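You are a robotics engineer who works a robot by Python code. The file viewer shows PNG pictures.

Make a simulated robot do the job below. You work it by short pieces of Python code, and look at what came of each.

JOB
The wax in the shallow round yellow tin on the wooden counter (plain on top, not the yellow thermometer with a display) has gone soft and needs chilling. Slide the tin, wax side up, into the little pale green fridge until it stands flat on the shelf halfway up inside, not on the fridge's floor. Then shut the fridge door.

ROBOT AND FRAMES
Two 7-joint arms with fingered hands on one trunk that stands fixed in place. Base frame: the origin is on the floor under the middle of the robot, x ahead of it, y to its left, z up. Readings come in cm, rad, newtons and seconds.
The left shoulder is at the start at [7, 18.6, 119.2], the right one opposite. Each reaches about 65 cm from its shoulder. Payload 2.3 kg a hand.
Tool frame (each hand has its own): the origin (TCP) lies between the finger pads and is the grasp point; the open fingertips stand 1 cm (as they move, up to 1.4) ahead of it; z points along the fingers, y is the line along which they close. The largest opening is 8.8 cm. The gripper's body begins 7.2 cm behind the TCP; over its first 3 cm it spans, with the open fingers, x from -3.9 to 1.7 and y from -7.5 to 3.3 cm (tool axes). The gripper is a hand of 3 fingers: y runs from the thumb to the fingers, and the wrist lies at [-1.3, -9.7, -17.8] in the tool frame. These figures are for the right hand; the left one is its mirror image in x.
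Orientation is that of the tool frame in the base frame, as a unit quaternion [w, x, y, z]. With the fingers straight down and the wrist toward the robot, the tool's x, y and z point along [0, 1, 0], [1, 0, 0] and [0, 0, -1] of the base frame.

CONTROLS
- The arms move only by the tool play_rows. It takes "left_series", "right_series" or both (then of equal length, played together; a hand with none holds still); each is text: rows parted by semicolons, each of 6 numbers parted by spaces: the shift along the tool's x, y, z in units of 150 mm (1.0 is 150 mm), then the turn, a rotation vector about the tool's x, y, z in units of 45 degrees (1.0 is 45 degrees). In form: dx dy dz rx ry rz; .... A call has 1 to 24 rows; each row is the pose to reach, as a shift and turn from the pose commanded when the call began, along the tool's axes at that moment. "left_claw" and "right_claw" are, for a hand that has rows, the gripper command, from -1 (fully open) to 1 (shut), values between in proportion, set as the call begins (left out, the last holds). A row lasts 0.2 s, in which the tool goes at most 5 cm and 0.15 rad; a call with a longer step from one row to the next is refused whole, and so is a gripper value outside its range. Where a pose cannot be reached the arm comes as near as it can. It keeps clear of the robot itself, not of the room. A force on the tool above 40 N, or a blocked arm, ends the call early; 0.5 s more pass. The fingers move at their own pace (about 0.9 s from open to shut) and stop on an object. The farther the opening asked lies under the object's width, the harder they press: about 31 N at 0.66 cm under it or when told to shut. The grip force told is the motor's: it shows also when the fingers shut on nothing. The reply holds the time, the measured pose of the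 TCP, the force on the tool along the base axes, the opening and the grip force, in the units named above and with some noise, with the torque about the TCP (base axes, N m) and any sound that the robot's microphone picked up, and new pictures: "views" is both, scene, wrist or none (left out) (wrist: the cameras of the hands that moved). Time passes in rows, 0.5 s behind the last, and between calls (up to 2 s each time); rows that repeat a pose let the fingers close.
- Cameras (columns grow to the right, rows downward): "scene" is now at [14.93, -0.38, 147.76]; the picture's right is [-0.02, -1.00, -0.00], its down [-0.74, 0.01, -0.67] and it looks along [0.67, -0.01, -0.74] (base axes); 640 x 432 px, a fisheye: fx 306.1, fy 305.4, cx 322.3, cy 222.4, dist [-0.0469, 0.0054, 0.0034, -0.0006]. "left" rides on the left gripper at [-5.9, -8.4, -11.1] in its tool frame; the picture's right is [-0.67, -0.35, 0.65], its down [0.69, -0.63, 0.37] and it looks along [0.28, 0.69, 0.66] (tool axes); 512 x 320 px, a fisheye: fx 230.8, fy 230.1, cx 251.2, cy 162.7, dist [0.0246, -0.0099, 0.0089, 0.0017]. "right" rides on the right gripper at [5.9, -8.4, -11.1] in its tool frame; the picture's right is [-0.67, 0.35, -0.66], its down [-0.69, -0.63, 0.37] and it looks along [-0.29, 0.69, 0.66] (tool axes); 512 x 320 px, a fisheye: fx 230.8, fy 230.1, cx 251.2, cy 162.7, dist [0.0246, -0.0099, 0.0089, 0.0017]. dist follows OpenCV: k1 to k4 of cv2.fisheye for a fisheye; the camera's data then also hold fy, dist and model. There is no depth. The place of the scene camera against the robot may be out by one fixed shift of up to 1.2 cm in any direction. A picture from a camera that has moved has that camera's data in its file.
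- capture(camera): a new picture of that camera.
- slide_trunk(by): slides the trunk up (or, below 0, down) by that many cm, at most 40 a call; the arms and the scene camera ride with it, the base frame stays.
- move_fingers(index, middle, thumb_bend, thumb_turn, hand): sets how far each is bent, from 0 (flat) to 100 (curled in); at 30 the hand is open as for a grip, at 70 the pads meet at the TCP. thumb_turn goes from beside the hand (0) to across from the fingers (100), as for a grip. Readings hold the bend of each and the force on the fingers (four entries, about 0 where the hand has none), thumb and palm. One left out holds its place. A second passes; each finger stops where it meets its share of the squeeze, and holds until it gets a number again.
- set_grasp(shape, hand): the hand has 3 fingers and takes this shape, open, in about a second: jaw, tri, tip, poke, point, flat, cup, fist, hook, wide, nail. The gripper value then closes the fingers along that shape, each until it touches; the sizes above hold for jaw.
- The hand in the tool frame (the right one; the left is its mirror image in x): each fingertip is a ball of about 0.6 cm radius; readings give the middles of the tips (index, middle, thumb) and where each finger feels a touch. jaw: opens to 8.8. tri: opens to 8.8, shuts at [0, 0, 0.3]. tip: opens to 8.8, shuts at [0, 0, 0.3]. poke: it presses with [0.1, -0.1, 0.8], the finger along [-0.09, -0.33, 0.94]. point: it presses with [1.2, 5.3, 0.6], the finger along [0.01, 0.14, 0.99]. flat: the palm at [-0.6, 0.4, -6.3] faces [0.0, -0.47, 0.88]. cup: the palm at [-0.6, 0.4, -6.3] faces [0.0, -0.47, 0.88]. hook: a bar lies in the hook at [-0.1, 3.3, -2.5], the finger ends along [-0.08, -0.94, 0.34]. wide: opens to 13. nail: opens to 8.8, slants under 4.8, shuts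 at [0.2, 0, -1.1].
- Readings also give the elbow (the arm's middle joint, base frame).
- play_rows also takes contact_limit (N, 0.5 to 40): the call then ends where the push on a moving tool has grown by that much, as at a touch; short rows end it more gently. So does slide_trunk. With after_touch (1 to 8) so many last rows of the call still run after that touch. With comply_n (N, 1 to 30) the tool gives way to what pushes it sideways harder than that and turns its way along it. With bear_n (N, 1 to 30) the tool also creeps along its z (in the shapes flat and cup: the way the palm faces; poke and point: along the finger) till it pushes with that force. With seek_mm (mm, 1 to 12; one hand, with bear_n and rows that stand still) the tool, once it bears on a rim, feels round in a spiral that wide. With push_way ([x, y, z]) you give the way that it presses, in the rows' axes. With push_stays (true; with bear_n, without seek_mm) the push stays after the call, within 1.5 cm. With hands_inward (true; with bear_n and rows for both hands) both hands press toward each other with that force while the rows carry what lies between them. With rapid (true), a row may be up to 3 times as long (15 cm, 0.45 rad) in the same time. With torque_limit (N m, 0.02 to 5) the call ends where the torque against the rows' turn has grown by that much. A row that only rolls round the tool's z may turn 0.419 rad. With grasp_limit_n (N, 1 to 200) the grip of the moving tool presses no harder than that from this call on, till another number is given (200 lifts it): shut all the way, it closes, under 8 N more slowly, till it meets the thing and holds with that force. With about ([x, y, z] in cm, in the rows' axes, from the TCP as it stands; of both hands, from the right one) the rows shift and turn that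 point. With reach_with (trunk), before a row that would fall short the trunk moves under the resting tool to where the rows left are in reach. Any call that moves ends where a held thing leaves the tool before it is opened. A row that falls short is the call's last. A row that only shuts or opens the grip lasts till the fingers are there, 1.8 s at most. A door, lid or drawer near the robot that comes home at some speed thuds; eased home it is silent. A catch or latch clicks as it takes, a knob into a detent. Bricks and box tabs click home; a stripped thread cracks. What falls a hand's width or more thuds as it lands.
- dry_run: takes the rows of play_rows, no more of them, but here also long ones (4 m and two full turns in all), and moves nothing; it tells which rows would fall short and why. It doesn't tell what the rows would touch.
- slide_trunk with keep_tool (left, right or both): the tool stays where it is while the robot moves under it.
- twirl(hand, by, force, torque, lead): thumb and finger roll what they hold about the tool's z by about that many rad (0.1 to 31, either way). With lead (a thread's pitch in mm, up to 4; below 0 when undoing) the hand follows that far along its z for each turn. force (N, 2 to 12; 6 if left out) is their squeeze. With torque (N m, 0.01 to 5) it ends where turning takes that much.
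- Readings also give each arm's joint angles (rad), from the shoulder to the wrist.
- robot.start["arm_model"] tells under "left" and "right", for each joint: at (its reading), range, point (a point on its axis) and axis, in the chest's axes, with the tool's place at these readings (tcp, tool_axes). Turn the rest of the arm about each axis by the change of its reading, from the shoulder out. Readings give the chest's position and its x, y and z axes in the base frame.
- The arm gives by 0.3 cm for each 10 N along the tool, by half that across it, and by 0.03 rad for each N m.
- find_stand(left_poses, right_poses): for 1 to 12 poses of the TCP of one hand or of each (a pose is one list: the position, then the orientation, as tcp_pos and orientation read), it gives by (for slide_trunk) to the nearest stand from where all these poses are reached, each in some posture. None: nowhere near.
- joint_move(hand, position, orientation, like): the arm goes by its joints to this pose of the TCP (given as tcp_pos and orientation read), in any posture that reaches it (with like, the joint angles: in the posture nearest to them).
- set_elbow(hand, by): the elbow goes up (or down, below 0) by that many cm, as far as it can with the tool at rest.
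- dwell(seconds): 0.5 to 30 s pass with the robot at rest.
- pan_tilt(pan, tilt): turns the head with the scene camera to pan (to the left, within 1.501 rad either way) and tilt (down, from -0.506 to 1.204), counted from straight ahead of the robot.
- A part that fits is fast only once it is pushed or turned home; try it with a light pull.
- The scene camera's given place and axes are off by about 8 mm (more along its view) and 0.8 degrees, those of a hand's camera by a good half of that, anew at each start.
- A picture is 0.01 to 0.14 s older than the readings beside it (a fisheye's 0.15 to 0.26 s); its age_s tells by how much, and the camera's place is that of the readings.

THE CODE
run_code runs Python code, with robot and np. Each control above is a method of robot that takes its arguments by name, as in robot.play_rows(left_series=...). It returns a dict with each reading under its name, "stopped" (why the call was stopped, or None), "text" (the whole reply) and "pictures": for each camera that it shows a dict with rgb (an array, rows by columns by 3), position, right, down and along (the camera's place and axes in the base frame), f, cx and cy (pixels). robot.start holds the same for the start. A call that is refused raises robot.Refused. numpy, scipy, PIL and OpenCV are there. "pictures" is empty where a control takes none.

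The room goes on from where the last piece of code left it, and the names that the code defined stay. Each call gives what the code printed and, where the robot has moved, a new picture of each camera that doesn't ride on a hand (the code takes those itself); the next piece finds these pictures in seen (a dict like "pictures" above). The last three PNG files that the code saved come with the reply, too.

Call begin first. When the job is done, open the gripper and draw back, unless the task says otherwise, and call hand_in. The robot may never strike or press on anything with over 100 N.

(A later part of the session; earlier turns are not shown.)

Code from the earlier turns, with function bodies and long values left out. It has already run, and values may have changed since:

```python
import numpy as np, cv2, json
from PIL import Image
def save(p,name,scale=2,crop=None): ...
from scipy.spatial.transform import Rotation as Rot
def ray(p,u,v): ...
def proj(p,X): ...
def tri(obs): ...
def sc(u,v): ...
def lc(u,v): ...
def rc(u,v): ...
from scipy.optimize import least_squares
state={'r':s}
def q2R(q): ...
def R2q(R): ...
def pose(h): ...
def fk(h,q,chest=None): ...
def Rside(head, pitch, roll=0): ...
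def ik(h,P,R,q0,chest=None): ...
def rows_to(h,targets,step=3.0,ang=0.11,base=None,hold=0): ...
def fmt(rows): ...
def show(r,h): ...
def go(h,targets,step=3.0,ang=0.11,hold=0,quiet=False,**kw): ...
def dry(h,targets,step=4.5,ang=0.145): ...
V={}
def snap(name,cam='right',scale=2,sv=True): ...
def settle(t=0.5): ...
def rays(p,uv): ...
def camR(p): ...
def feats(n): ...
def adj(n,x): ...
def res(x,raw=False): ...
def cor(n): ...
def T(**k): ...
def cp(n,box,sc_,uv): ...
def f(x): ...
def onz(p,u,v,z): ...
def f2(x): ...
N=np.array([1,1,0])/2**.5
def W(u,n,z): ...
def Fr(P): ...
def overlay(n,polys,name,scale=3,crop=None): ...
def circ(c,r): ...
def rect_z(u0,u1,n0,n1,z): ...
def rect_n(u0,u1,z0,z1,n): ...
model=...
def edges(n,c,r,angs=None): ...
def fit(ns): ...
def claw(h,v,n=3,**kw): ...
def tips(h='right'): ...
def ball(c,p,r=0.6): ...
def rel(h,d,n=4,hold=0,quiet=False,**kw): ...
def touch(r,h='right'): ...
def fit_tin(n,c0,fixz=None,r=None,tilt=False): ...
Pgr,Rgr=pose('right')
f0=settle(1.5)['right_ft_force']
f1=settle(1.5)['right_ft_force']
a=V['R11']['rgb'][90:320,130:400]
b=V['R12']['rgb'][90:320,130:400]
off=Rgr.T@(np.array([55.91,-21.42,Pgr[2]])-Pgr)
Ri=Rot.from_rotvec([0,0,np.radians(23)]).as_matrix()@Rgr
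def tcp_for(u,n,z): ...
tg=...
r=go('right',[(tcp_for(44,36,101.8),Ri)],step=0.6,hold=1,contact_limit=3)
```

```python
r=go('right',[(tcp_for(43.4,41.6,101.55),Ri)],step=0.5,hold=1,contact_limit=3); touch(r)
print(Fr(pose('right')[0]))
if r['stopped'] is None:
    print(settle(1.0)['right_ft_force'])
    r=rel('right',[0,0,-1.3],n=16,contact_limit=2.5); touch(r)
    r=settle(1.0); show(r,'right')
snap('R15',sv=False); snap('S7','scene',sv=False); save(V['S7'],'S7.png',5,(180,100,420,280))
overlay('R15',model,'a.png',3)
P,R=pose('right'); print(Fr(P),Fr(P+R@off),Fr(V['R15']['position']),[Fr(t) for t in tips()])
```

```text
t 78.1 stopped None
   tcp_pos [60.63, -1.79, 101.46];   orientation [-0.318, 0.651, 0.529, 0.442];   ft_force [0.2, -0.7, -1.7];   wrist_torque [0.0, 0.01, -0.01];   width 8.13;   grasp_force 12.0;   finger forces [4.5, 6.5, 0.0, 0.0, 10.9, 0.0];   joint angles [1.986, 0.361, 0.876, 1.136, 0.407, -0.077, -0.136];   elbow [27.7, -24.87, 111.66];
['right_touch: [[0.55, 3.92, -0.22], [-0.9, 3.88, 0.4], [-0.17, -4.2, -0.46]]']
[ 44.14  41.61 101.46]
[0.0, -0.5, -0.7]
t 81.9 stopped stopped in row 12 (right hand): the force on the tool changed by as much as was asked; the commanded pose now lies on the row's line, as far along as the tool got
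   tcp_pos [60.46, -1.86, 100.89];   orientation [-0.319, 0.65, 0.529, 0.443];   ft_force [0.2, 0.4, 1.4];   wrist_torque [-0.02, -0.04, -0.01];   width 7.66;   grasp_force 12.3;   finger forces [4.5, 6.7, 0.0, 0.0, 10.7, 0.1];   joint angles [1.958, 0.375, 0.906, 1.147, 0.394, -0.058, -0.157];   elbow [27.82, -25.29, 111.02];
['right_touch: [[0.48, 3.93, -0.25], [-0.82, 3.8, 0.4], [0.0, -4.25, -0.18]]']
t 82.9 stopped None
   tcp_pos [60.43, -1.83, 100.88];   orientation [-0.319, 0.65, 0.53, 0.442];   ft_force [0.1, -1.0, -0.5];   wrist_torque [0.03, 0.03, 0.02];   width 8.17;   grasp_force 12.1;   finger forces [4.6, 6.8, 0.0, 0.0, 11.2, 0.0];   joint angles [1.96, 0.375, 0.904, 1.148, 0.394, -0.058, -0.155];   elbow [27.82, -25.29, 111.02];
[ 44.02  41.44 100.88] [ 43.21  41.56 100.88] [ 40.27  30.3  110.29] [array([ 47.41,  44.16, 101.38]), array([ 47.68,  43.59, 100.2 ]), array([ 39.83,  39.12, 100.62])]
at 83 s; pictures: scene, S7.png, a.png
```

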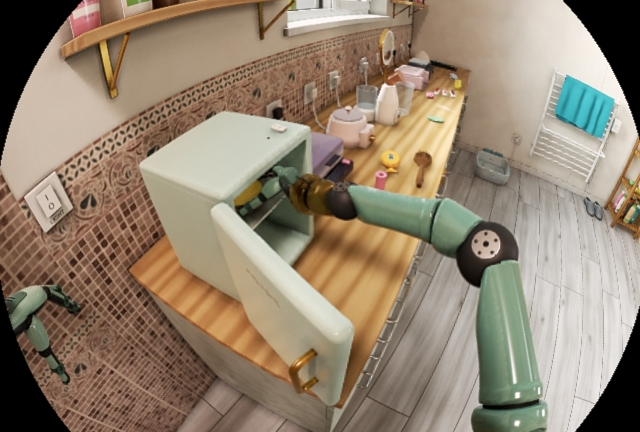

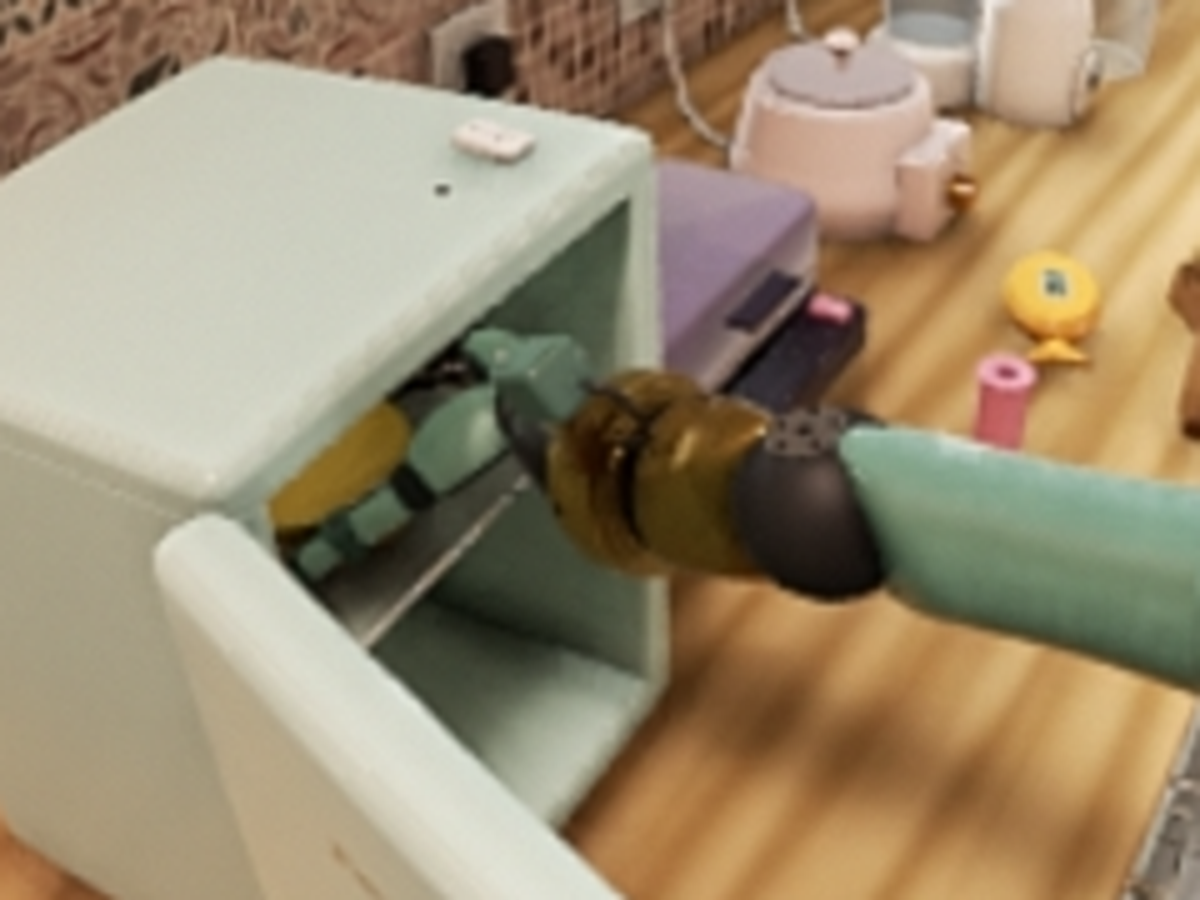

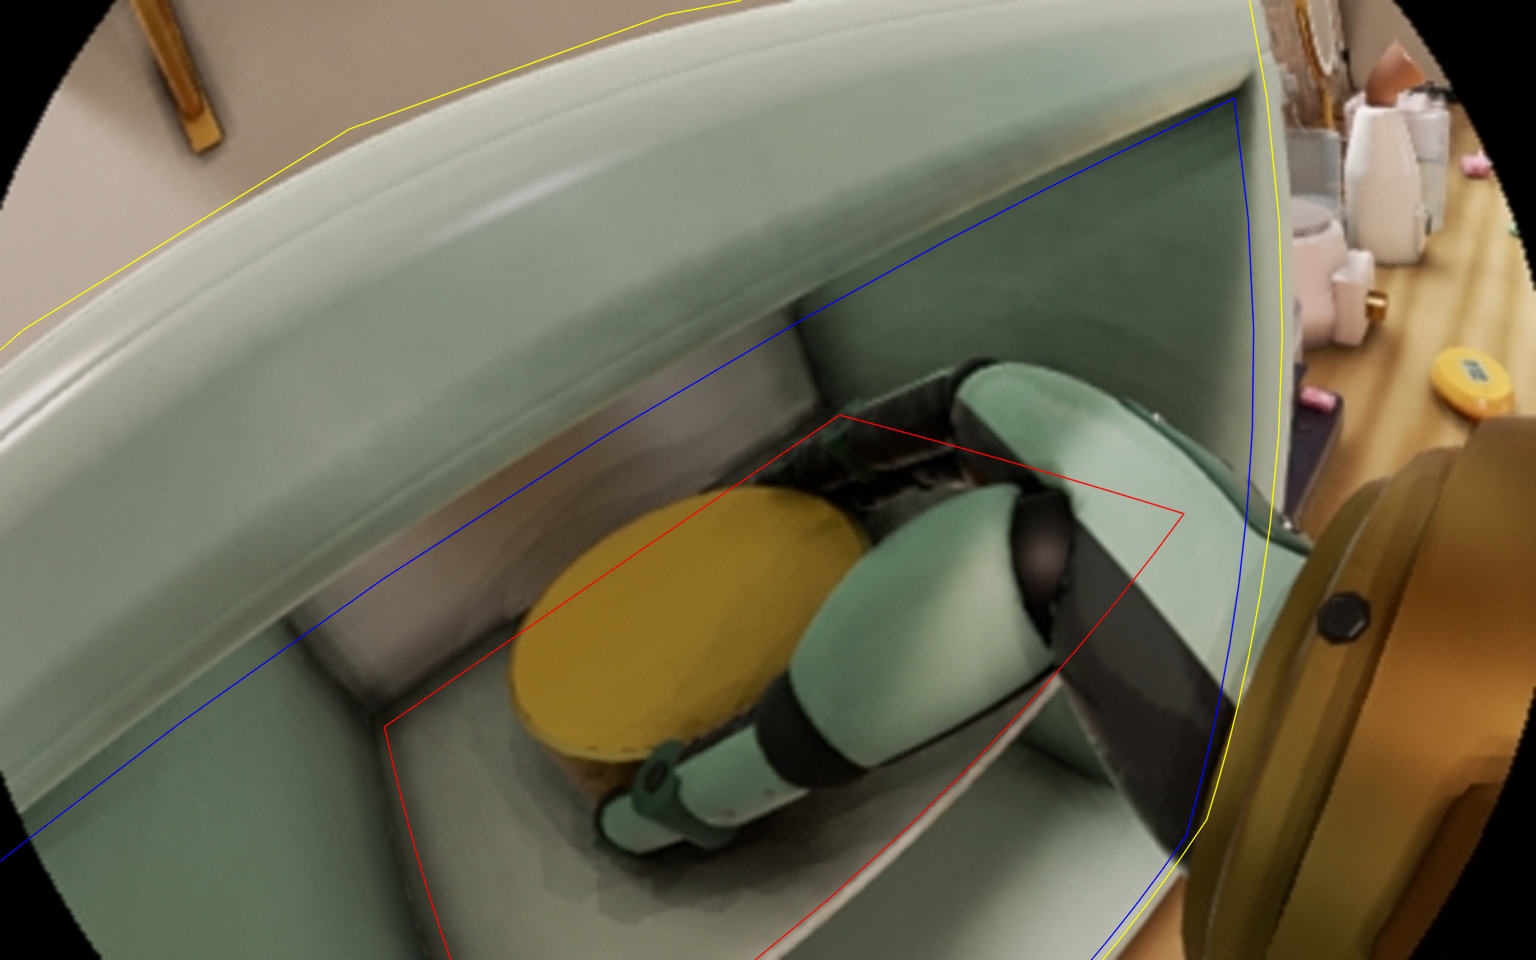

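```python
r=claw('right',-0.4,n=3); r=claw('right',-0.68,n=3); show(r,'right'); print([Fr(t) for t in tips()])
r=rel('right',[0,0,0.5],n=3,contact_limit=3)
r=rel('right',-6*N,n=12,contact_limit=3); touch(r)
snap('R16',sv=False)
if r['stopped'] is None:
    r=rel('right',-9*N,n=10,hold=1,contact_limit=3); touch(r)
settle(); snap('R17',sv=False); snap('S8','scene',sv=False); save(V['S8'],'S8.png',5,(180,100,420,280))
overlay('R17',model+[(circ(W(43.2,41.56,102.1),4),(255,255,255))],'a.png',3)
print(Fr(pose('right')[0]))
```

```text
-0.4 None w 7.99 F 0.1 [[0.56, 4.63, 0.31], [-1.01, 4.56, 0.44], [0.01, -5.0, 0.1]] [32.0, 33.0, 35.0, 98.0] [0.5, 0.0, 0.0, 0.0, 0.3, 0.1]
-0.68 None w 10.95 F 0.0 [[0.48, 6.0, -0.39], [-1.06, 6.06, -0.21], [-0.04, -6.1, -0.49]] [23.0, 23.0, 0.0, 100.0] [0.0, 0.0, 0.1, 0.1, 0.1, 0.1]
t 85.5 stopped None
   tcp_pos [60.45, -1.81, 100.88];   orientation [-0.319, 0.65, 0.53, 0.442];   ft_force [0.4, 0.4, 0.1];   wrist_torque [0.0, 0.02, 0.02];   width 10.95;   grasp_force 0.0;   finger forces [0.0, 0.0, 0.1, 0.1, 0.1, 0.1];   joint angles [1.96, 0.375, 0.904, 1.148, 0.394, -0.058, -0.155];   elbow [27.82, -25.29, 111.02];
[array([ 49.2 ,  44.43, 101.8 ]), array([ 49.56,  44.11, 100.32]), array([ 39.06,  37.89, 100.71])]
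t 86.4 stopped None
   tcp_pos [60.52, -1.73, 101.34];   orientation [-0.318, 0.65, 0.53, 0.442];   ft_force [0.4, 0.3, 0.0];   wrist_torque [0.02, -0.01, 0.0];   width 10.94;   grasp_force 0.0;   finger forces [0.0, 0.0, 0.1, 0.1, 0.0, 0.1];   joint angles [1.979, 0.37, 0.887, 1.148, 0.401, -0.066, -0.143];   elbow [27.74, -24.95, 111.76];
t 89.3 stopped None
   tcp_pos [56.2, -6.13, 101.51];   orientation [-0.319, 0.65, 0.528, 0.443];   ft_force [-0.5, 0.0, -0.1];   wrist_torque [0.02, -0.01, 0.01];   width 10.94;   grasp_force 0.1;   finger forces [0.1, 0.1, 0.1, 0.0, 0.0, 0.1];   joint angles [2.075, 0.649, 0.902, 1.513, 0.34, 0.033, -0.204];   elbow [24.48, -31.02, 112.39];
[]
t 93.8 stopped None
   tcp_pos [50.06, -12.54, 101.26];   orientation [-0.319, 0.649, 0.529, 0.443];   ft_force [0.6, -0.1, -0.5];   wrist_torque [0.01, 0.0, 0.0];   width 10.94;   grasp_force 0.1;   finger forces [0.0, 0.1, 0.0, 0.1, 0.0, 0.0];   joint angles [2.32, 0.995, 0.703, 1.861, 0.281, 0.019, -0.262];   elbow [18.37, -36.87, 112.57];
[]
[ 44.26  26.53 101.28]
at 94 s; pictures: scene, S8.png, a.png
```

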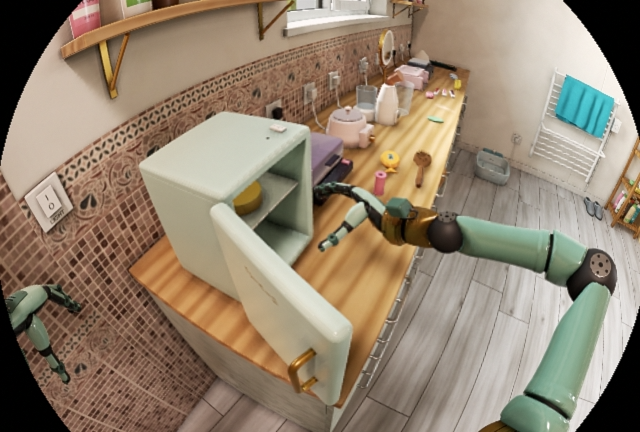

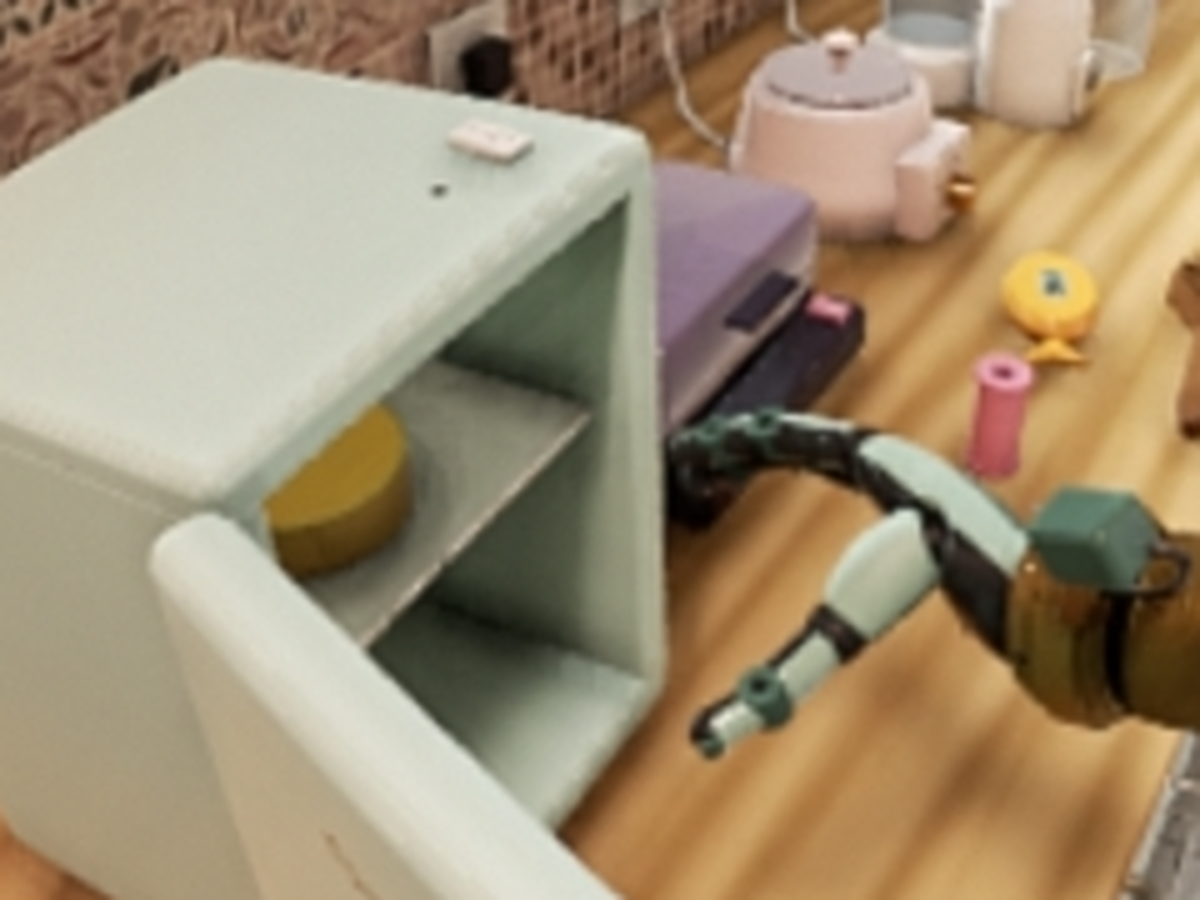

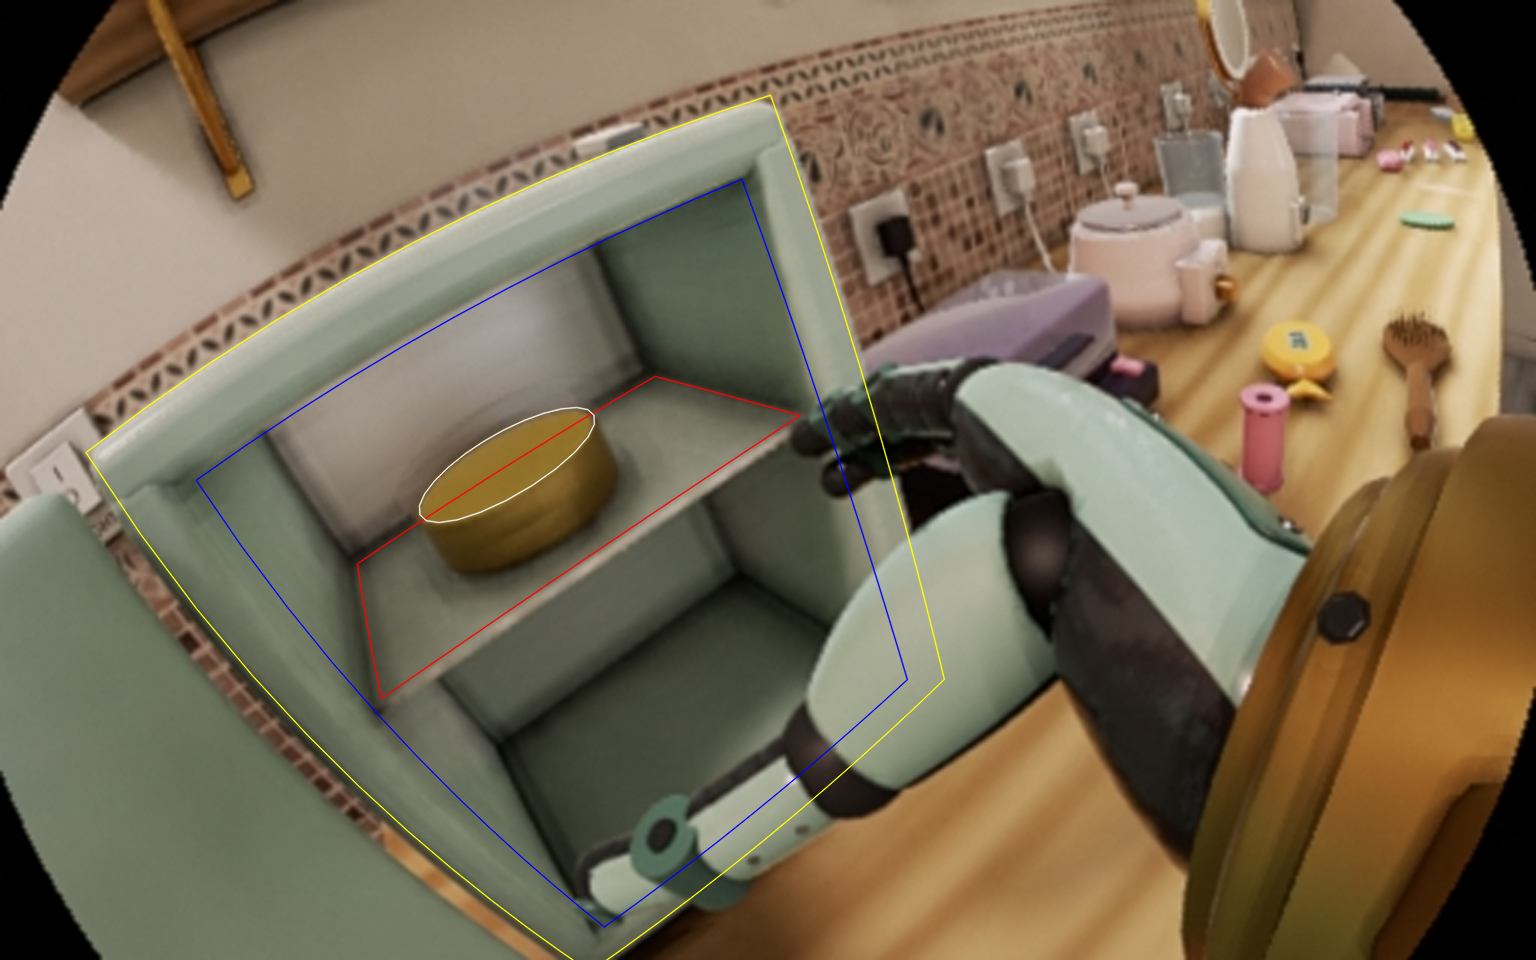

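```python
pl=[]
for u in range(18,38,2): pl.append(([W(u,8,111.0),W(u,36,111.0)],(255,0,0) if u%10==0 else (0,0,255)))
for n in range(8,38,2): pl.append(([W(18,n,111.0),W(36,n,111.0)],(255,0,0) if n%10==0 else (0,0,255)))
overlay('S8',pl,'a.png',5,(180,180,390,420))
overlay('S0',pl,'b.png',6,(270,215,420,410))
overlay('L0',pl,'c.png',5,(330,90,512,280))
```

```text
at 94 s; pictures: a.png, b.png, c.png
```

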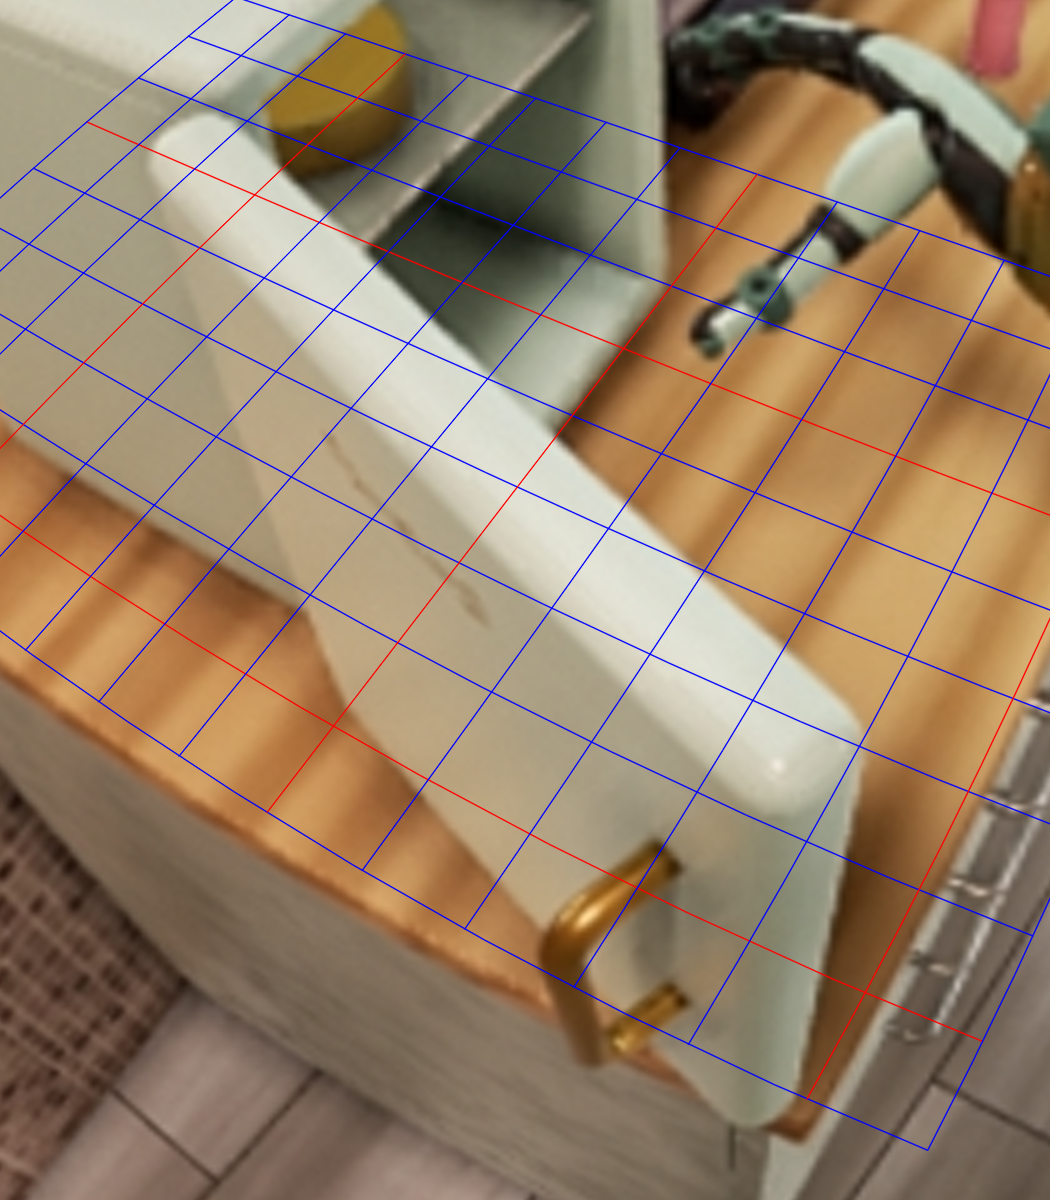

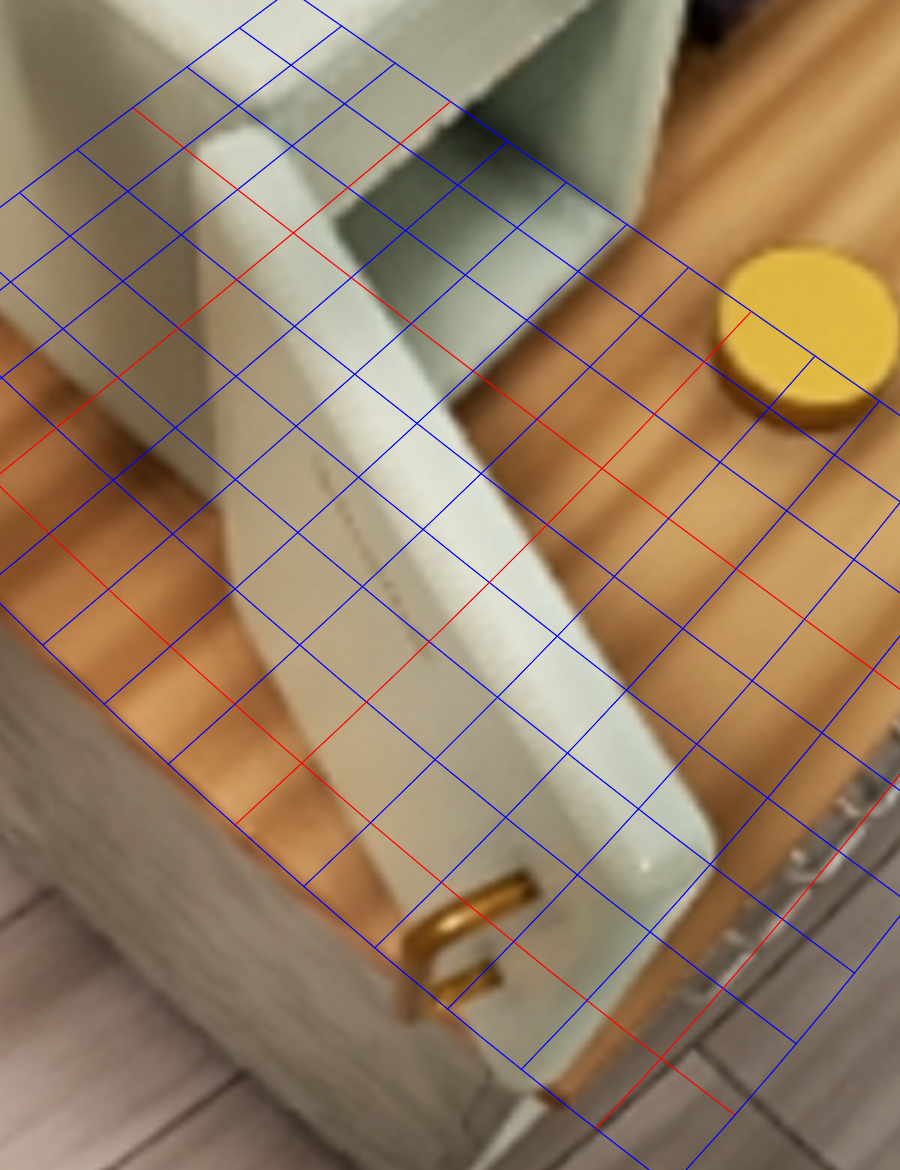

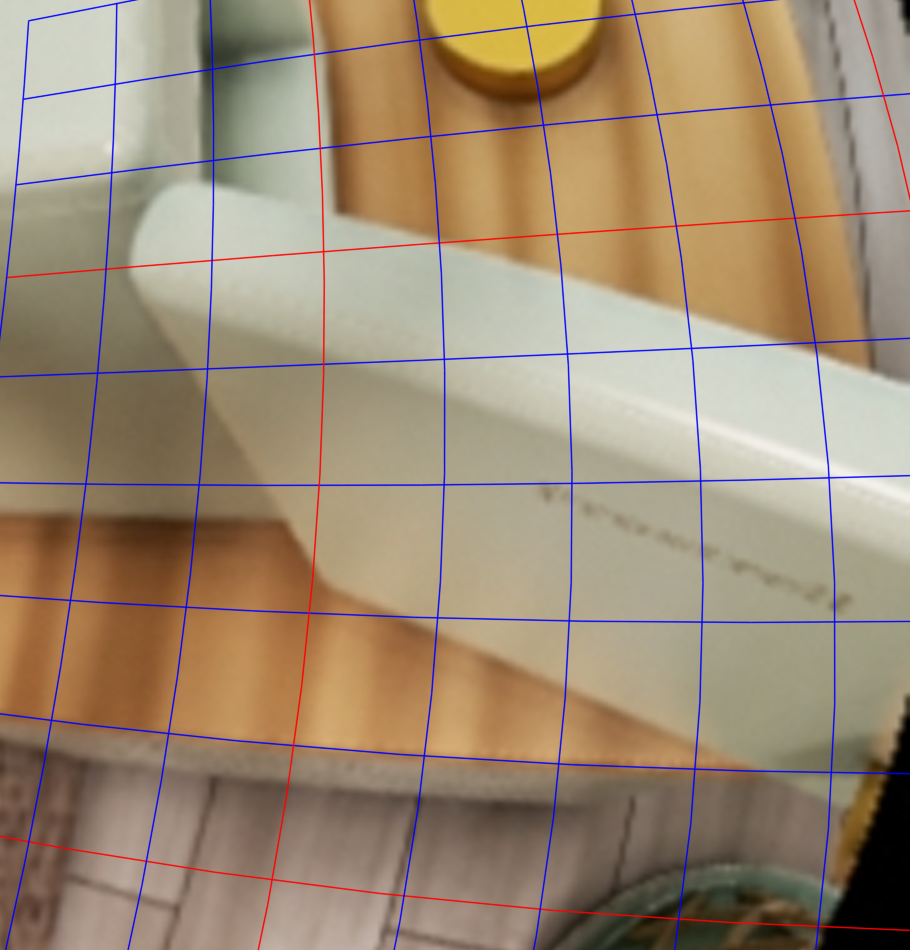

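```python
print('handle root',Fr(tri([(cor('S8'),180+668/5-.4,180+858/5-.4),(cor('S0'),270+530/6-.4,215+885/6-.4)])[0]),
 'handle knee',Fr(tri([(cor('S8'),180+565/5-.4,180+935/5-.4),(cor('S0'),270+420/6-.4,215+940/6-.4)])[0]))
go('right',[(W(50,18,101),Rside(70,25)),((45,-36,98),Rside(58,25))],step=1.8,ang=0.06)
r=robot.slide_trunk(by=12); state['r']=r; show(r,'left'); print(r['chest position'])
claw('left',1,n=5,grasp_limit_n=10)
def Rpalm(head,pitch):
    h=np.radians(head); p=np.radians(pitch)
    z=np.array([np.cos(h)*np.cos(p),np.sin(h)*np.cos(p),-np.sin(p)])
    x=np.array([-np.sin(h),np.cos(h),0]); return np.stack([x,np.cross(z,x),z],1)
H=np.array([32.4,33.4])
def door_pose(al,gap=0,rad=14.0,z=106.0,pitch=42):
    a=np.radians(al); c=H+rad*np.array([np.cos(a),np.sin(a)])+(2.4+1.3+gap)*np.array([np.sin(a),-np.cos(a)])
    return W(c[0],c[1],z),Rpalm(np.interp(al,[-109,0],[-80,8]),pitch)
q=np.array(state['r']['left_joint angles'])
for al,gap in [(-109,5),(-109,0),(-90,0),(-70,0),(-50,0),(-30,0),(-15,0),(0,0),(0,-1)]:
    P,R=door_pose(al,gap); q,e=ik('left',P,R,q); pts_=fk('left',q)[2]; print(al,P.round(1),q.round(2),round(e,2),pts_[3].round(1),pts_[5].round(1))
print(robot.find_stand(left_poses=[list(door_pose(a)[0])+R2q(door_pose(a)[1]) for a in (-109,-80,-50,-25,0)])['text'])
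dry('left',[door_pose(-109,6)])
```

```text
handle root [ 23.02  15.32 104.37] handle knee [ 20.2   16.21 104.81]
t 98.1 stopped None
   tcp_pos [44.8, -35.66, 98.16];   orientation [-0.26, 0.739, 0.408, 0.47];   ft_force [0.8, -0.1, 0.1];   wrist_torque [0.03, 0.03, 0.04];   width 10.94;   grasp_force 0.0;   finger forces [0.1, 0.1, 0.0, 0.1, 0.1, 0.0];   joint angles [2.894, 0.85, -0.586, 1.676, 1.243, -0.712, -1.018];   elbow [12.28, -36.66, 117.42];
t 100.1 stopped None
   tcp_pos [32.06, 23.98, 119.03];   orientation [-0.002, 0.706, 0.708, -0.001];   ft_force [-0.2, 0.0, 0.5];   wrist_torque [0.02, 0.0, -0.01];   width 8.76;   grasp_force 0.0;   finger forces [0.0, 0.1, 0.0, 0.0, 0.0, 0.1];   joint angles [2.709, 1.23, 1.34, 2.077, 1.826, 1.7, -2.299];   elbow [11.64, 39.55, 124.6];
[0.31, -0.15, 116.2]
1 None w 0.0 F 10.0 [[-0.5, 0.15, 0.26], [0.9, -0.06, 0.14], [0.12, -0.4, 0.24]] [71.0, 72.0, 71.0, 100.0] [0.0, 0.0, 0.0, 0.0, 0.0, 0.0]
-109 [ 30.1   2.4 106. ] [ 2.02  1.11  0.76  2.31  0.78 -0.42 -2.54] 0.0 [ 18.   38.4 119.7] [ 28.   22.  110.7]
-109 [ 32.3  -2.1 106. ] [ 1.78  0.93  1.06  2.21  1.01 -0.29 -2.72] 0.0 [ 22.1  35.7 118.2] [ 30.2  17.5 110.7]
-90 [ 34.   -6.6 106. ] [ 1.04  0.74  1.85  2.33  0.29  0.46 -2.23] 0.0 [ 23.   32.4 107.4] [ 26.7  11.8 110.7]
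-70 [ 37.3 -10.4 106. ] [ 0.94  0.39  1.89  2.24 -0.02  0.93 -2.13] 0.0 [ 25.1  25.3 103.8] [ 25.2   5.2 110.7]
-50 [ 41.6 -12.9 106. ] [ 0.93  0.09  1.88  1.99 -0.25  1.19 -2.07] 0.0 [ 25.8  18.5 103. ] [ 25.7  -1.3 110.7]
-30 [ 46.6 -13.8 106. ] [ 0.98 -0.15  1.88  1.62 -0.42  1.32 -1.98] 0.0 [ 25.8  13.1 104.3] [ 28.   -7.1 110.7]
-15 [ 50.3 -13.3 106. ] [ 1.04 -0.31  1.91  1.27 -0.5   1.37 -1.88] 0.0 [ 25.5   9.5 106.2] [ 30.8 -10.6 110.7]
0 [ 53.8 -11.8 106. ] [ 1.37 -0.4   1.57  0.92 -0.11  1.44 -1.53] 0.68 [ 26.6   7.5 112.2] [ 33.9 -12.4 110.7]
0 [ 54.5 -11.1 106. ] [ 1.38 -0.4   1.57  0.88 -0.11  1.41 -1.53] 0.39 [ 26.7   7.5 112.3] [ 34.7 -12.1 110.7]
by: None
12 left hand would fall short: row 6, 7, 8, 9, 10, 11, 12 (row 6: joint 4 at its end (1 is at the shoulder); short by 1.2 cm and 0.07 rad; another posture of the arm reaches the last pose; with reach_with the robot looks for a place from which the rows are in reach)
left fingertips at the last pose, as now bent (base frame): [[29.2, 3.0, 105.9], [30.6, 3.4, 105.9], [29.8, 3.5, 105.6]]
at 104 s; pictures: scene
```

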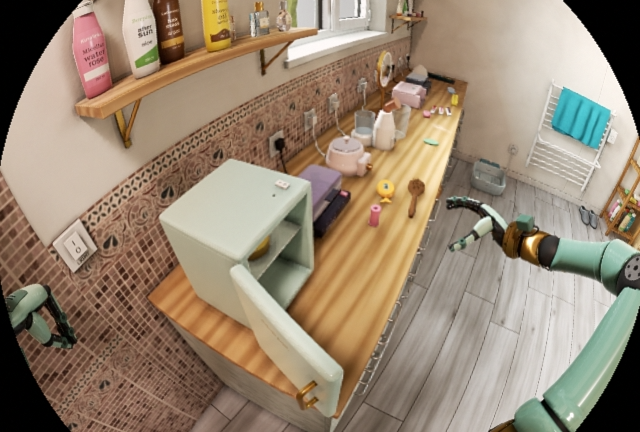

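```python
def door_pose(al,gap=0,rad=14.0,z=106.5,pitch=42):
    a=np.radians(al); c=H+rad*np.array([np.cos(a),np.sin(a)])+(2.4+1.3+gap)*np.array([np.sin(a),-np.cos(a)])
    return W(c[0],c[1],z),Rpalm(np.interp(al,[-109,-45],[-80,-32]),pitch)
way=[((39,16,117),Rpalm(-35,75)),((36,8,112),Rpalm(-70,52)),door_pose(-109,4)]
dry('left',way+[door_pose(a) for a in (-109,-90,-70,-55,-40)])
```

```text
22 left hand would fall short: row 8, 9, 10, 11, 12, 13, 14, 15 (row 8: joint 7 at its end (1 is at the shoulder); short by 1.4 cm and 0.105 rad; another posture of the arm reaches the last pose; with reach_with the robot looks for a place from which the rows are in reach)
left fingertips at the last pose, as now bent (base frame): [[43.9, -14.2, 106.5], [44.6, -12.8, 106.5], [44.0, -13.4, 106.2]]
at 104 s; pictures: scene
```

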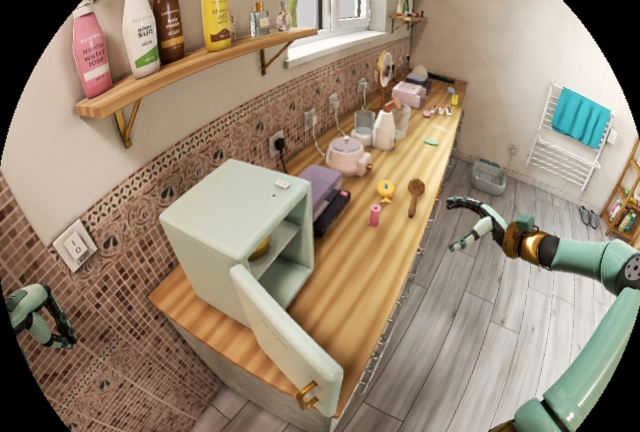

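```python
def Rp(head,pitch,roll): return Rpalm(head,pitch)@Rot.from_rotvec([0,0,np.radians(roll)]).as_matrix()
def door_pose(al,gap=0,rad=14.0,z=106.5,pitch=38,roll=-45):
    a=np.radians(al); c=H+rad*np.array([np.cos(a),np.sin(a)])+(2.4+1.0+gap)*np.array([np.sin(a),-np.cos(a)])
    return W(c[0],c[1],z),Rp(np.interp(al,[-109,-45],[-95,-45]),pitch,roll)
way=[((39,14,117),Rp(-50,70,-30)),((35,7,112),Rp(-85,48,-45)),door_pose(-109,4)]
dry('left',way+[door_pose(a) for a in (-109,-90,-70,-55,-40)])
q=np.array(state['r']['left_joint angles'])
for P,R in way+[door_pose(a) for a in (-109,-90,-70,-55,-40)]:
    q,e=ik('left',P,R,q); pts_=fk('left',q)[2]; print(np.round(P,1),q.round(2),round(e,2),'elbow',pts_[3].round(1),'wrist',pts_[5].round(1),Fr(pts_[5]),'cam',Fr(P+R@[-5.9,-8.4,-11.1]))
```

```text
19 every row is in reach
left fingertips at the last pose, as now bent (base frame): [[44.5, -14.1, 106.9], [44.6, -12.9, 106.0], [44.1, -13.6, 106.2]]
[ 39  14 117] [ 2.42  1.17  1.32  2.16  1.63  1.   -2.32] 0.0 elbow [ 14.6  38.8 124. ] wrist [ 26.8  22.7 130.6] [  2.84  35.01 130.62] cam [  9.04  28.89 125.95]
[ 35   7 112] [ 2.04  1.33  1.26  2.33  1.86  0.35 -2.74] 0.0 elbow [ 13.9  40.3 118.9] wrist [ 27.5  24.1 120. ] [  2.45  36.48 120.02] cam [  6.6   27.57 119.07]
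[ 30.7   1.2 106.5] [ 1.69  1.19  1.17  2.4   1.65 -0.07 -2.81] 0.0 elbow [ 17.5  39.  116.5] wrist [ 26.4  20.4 111.3] [  4.21  33.13 111.34] cam [  6.78  23.61 111.94]
[ 32.5  -2.4 106.5] [ 1.96  0.86  0.86  2.32  2.   -0.35 -3.  ] 0.0 elbow [ 22.4  34.9 121. ] wrist [ 28.2  16.9 111.3] [  7.99  31.83 111.34] cam [ 10.56  22.3  111.94]
[ 34.2  -6.8 106.5] [ 2.27  0.2   0.57  2.39  2.6  -1.08 -3.  ] 0.0 elbow [ 25.4  22.  129.3] wrist [ 25.1  10.7 111.3] [ 10.22  25.34 111.34] cam [ 15.14  16.8  111.94]
[ 37.5 -10.5 106.5] [ 2.18  0.    0.65  2.22  2.86 -1.23 -3.  ] 2.54 elbow [ 26.6  17.3 127.9] wrist [ 26.    6.2 109.8] [ 14.    22.74 109.77] cam [ 21.34  12.84 111.94]
[ 40.7 -12.5 106.5] [ 2.04 -0.02  0.68  2.03  2.86 -1.24 -3.  ] 5.75 elbow [ 28.   16.7 124.9] wrist [ 28.4   4.3 107.6] [ 17.05  23.17 107.65] cam [ 26.53  11.3  111.94]
[ 44.4 -13.5 106.5] [ 1.93 -0.04  0.7   1.81  2.86 -1.19 -3.  ] 7.53 elbow [ 28.8  16.2 122.5] wrist [ 31.3   2.7 106.3] [ 20.21  24.06 106.33] cam [ 31.1   11.68 111.94]
at 104 s; pictures: scene
```

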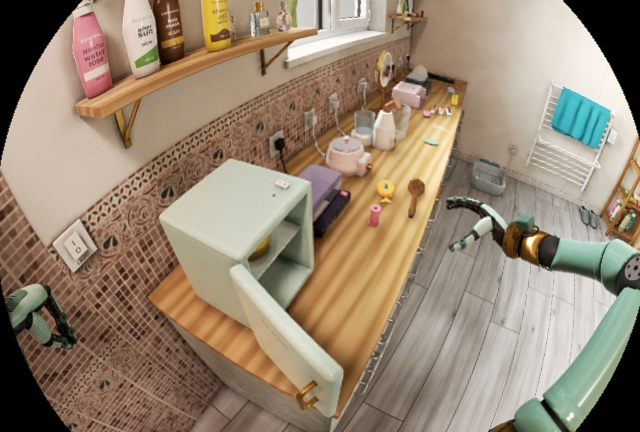

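```python
r=go('left',way[:2],step=1.8,ang=0.075)
r=go('left',way[2:],step=0.8,ang=0.04,hold=1,contact_limit=4)
settle(); snap('L1','left'); snap('S9','scene',sv=False); save(V['S9'],'S9.png',3,(60,130,420,432))
```

```text
t 107.7 stopped None
   tcp_pos [35.12, 7.11, 112.03];   orientation [0.337, 0.846, 0.395, -0.124];   ft_force [0.8, -0.5, 0.1];   wrist_torque [0.01, 0.02, 0.01];   width 0.0;   grasp_force 9.6;   finger forces [0.0, 0.1, 0.0, 0.0, 0.0, 0.1];   joint angles [2.096, 1.354, 1.211, 2.347, 1.878, 0.347, -2.749];   elbow [13.71, 40.75, 119.09];
t 111.9 stopped None
   tcp_pos [30.77, 1.12, 106.63];   orientation [0.397, 0.846, 0.304, -0.184];   ft_force [-0.4, -0.2, -0.4];   wrist_torque [0.02, 0.01, 0.02];   width 0.0;   grasp_force 9.5;   finger forces [0.0, 0.1, 0.0, 0.0, 0.1, 0.1];   joint angles [1.426, 1.23, 1.482, 2.431, 1.497, 0.044, -2.681];   elbow [16.67, 39.36, 114.36];
at 112 s; pictures: scene, L1.png, S9.png
```

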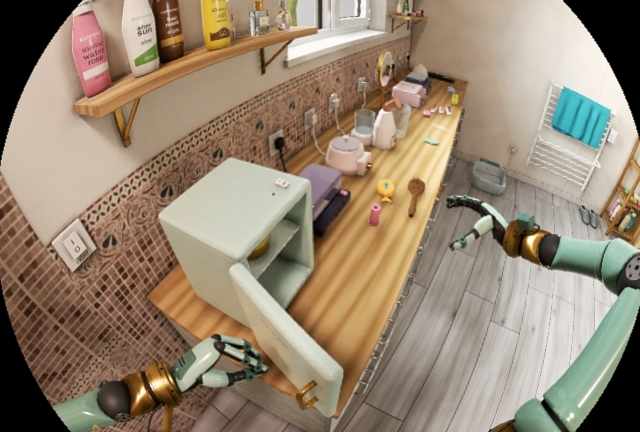

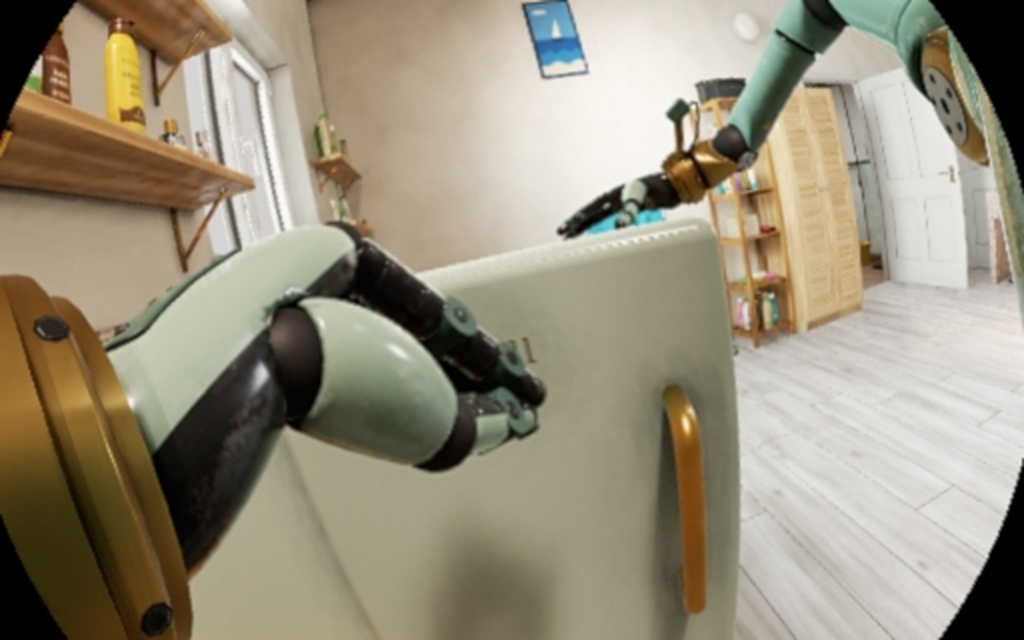

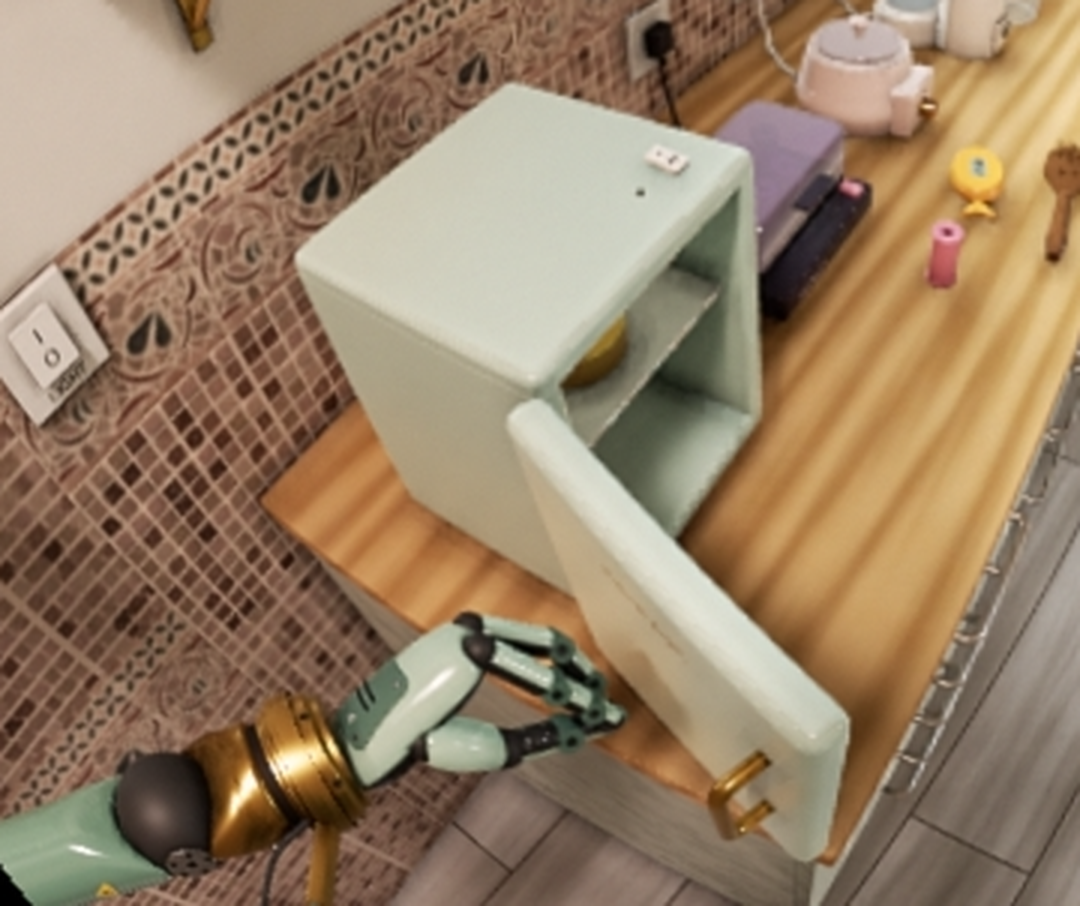

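```python
r=go('left',[door_pose(a) for a in (-109,-103,-97,-91,-85)],step=0.55,ang=0.04,contact_limit=6); touch(r,'left')
r=settle(); show(r,'left'); snap('S10','scene',sv=False); save(V['S10'],'S10.png',3,(60,130,420,432))
```

```text
t 117.2 stopped None
   tcp_pos [34.74, -7.94, 106.29];   orientation [0.42, 0.785, 0.44, -0.12];   ft_force [0.9, 0.2, 0.1];   wrist_torque [-0.01, 0.01, 0.03];   width 0.0;   grasp_force 10.3;   finger forces [0.0, 0.0, 0.0, 0.1, 0.0, 0.0];   joint angles [0.75, 0.497, 2.119, 2.41, 0.229, 0.962, -1.817];   elbow [22.01, 27.85, 101.35];
[]
t 117.7 stopped None
   tcp_pos [34.73, -7.96, 106.3];   orientation [0.42, 0.785, 0.44, -0.12];   ft_force [0.4, 0.5, 0.4];   wrist_torque [0.01, -0.01, 0.01];   width 0.0;   grasp_force 9.7;   finger forces [0.1, 0.0, 0.1, 0.1, 0.0, 0.0];   joint angles [0.75, 0.497, 2.119, 2.41, 0.229, 0.962, -1.817];   elbow [22.01, 27.85, 101.35];
at 118 s; pictures: scene, S10.png
```

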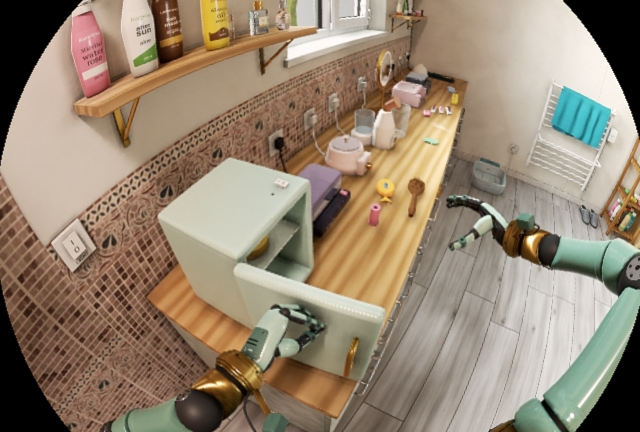

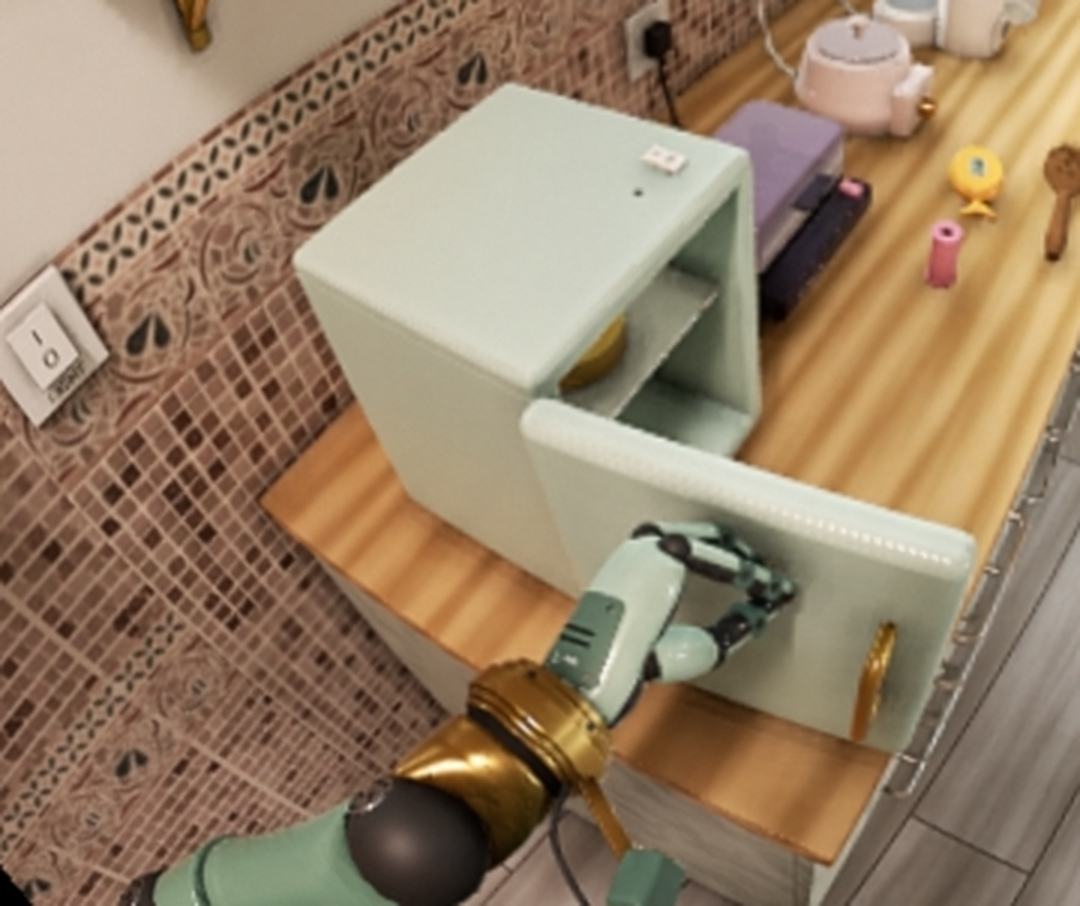

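```python
tg=[door_pose(a) for a in (-77,-70,-62,-55,-47,-40)]
d=dry('left',tg)
if 'every row' in d['text']:
    r=go('left',tg,step=0.7,ang=0.045,contact_limit=6); touch(r,'left')
r=settle(); snap('S11','scene',sv=False); save(V['S11'],'S11.png',3,(60,130,420,432)); snap('R18')
```

```text
6 every row is in reach
left fingertips at the last pose, as now bent (base frame): [[44.5, -14.0, 107.0], [44.7, -12.7, 106.2], [44.2, -13.5, 106.4]]
t 122.8 stopped None
   tcp_pos [44.55, -13.35, 106.71];   orientation [0.44, 0.634, 0.637, -0.002];   ft_force [-0.1, 0.4, 0.2];   wrist_torque [0.01, -0.01, 0.02];   width 0.0;   grasp_force 10.4;   finger forces [0.0, 0.0, 0.0, 0.1, 0.0, 0.0];   joint angles [0.805, -0.099, 2.039, 1.85, -0.386, 1.344, -1.628];   elbow [23.91, 14.25, 101.08];
[]
at 123 s; pictures: scene, S11.png, R18.png
```

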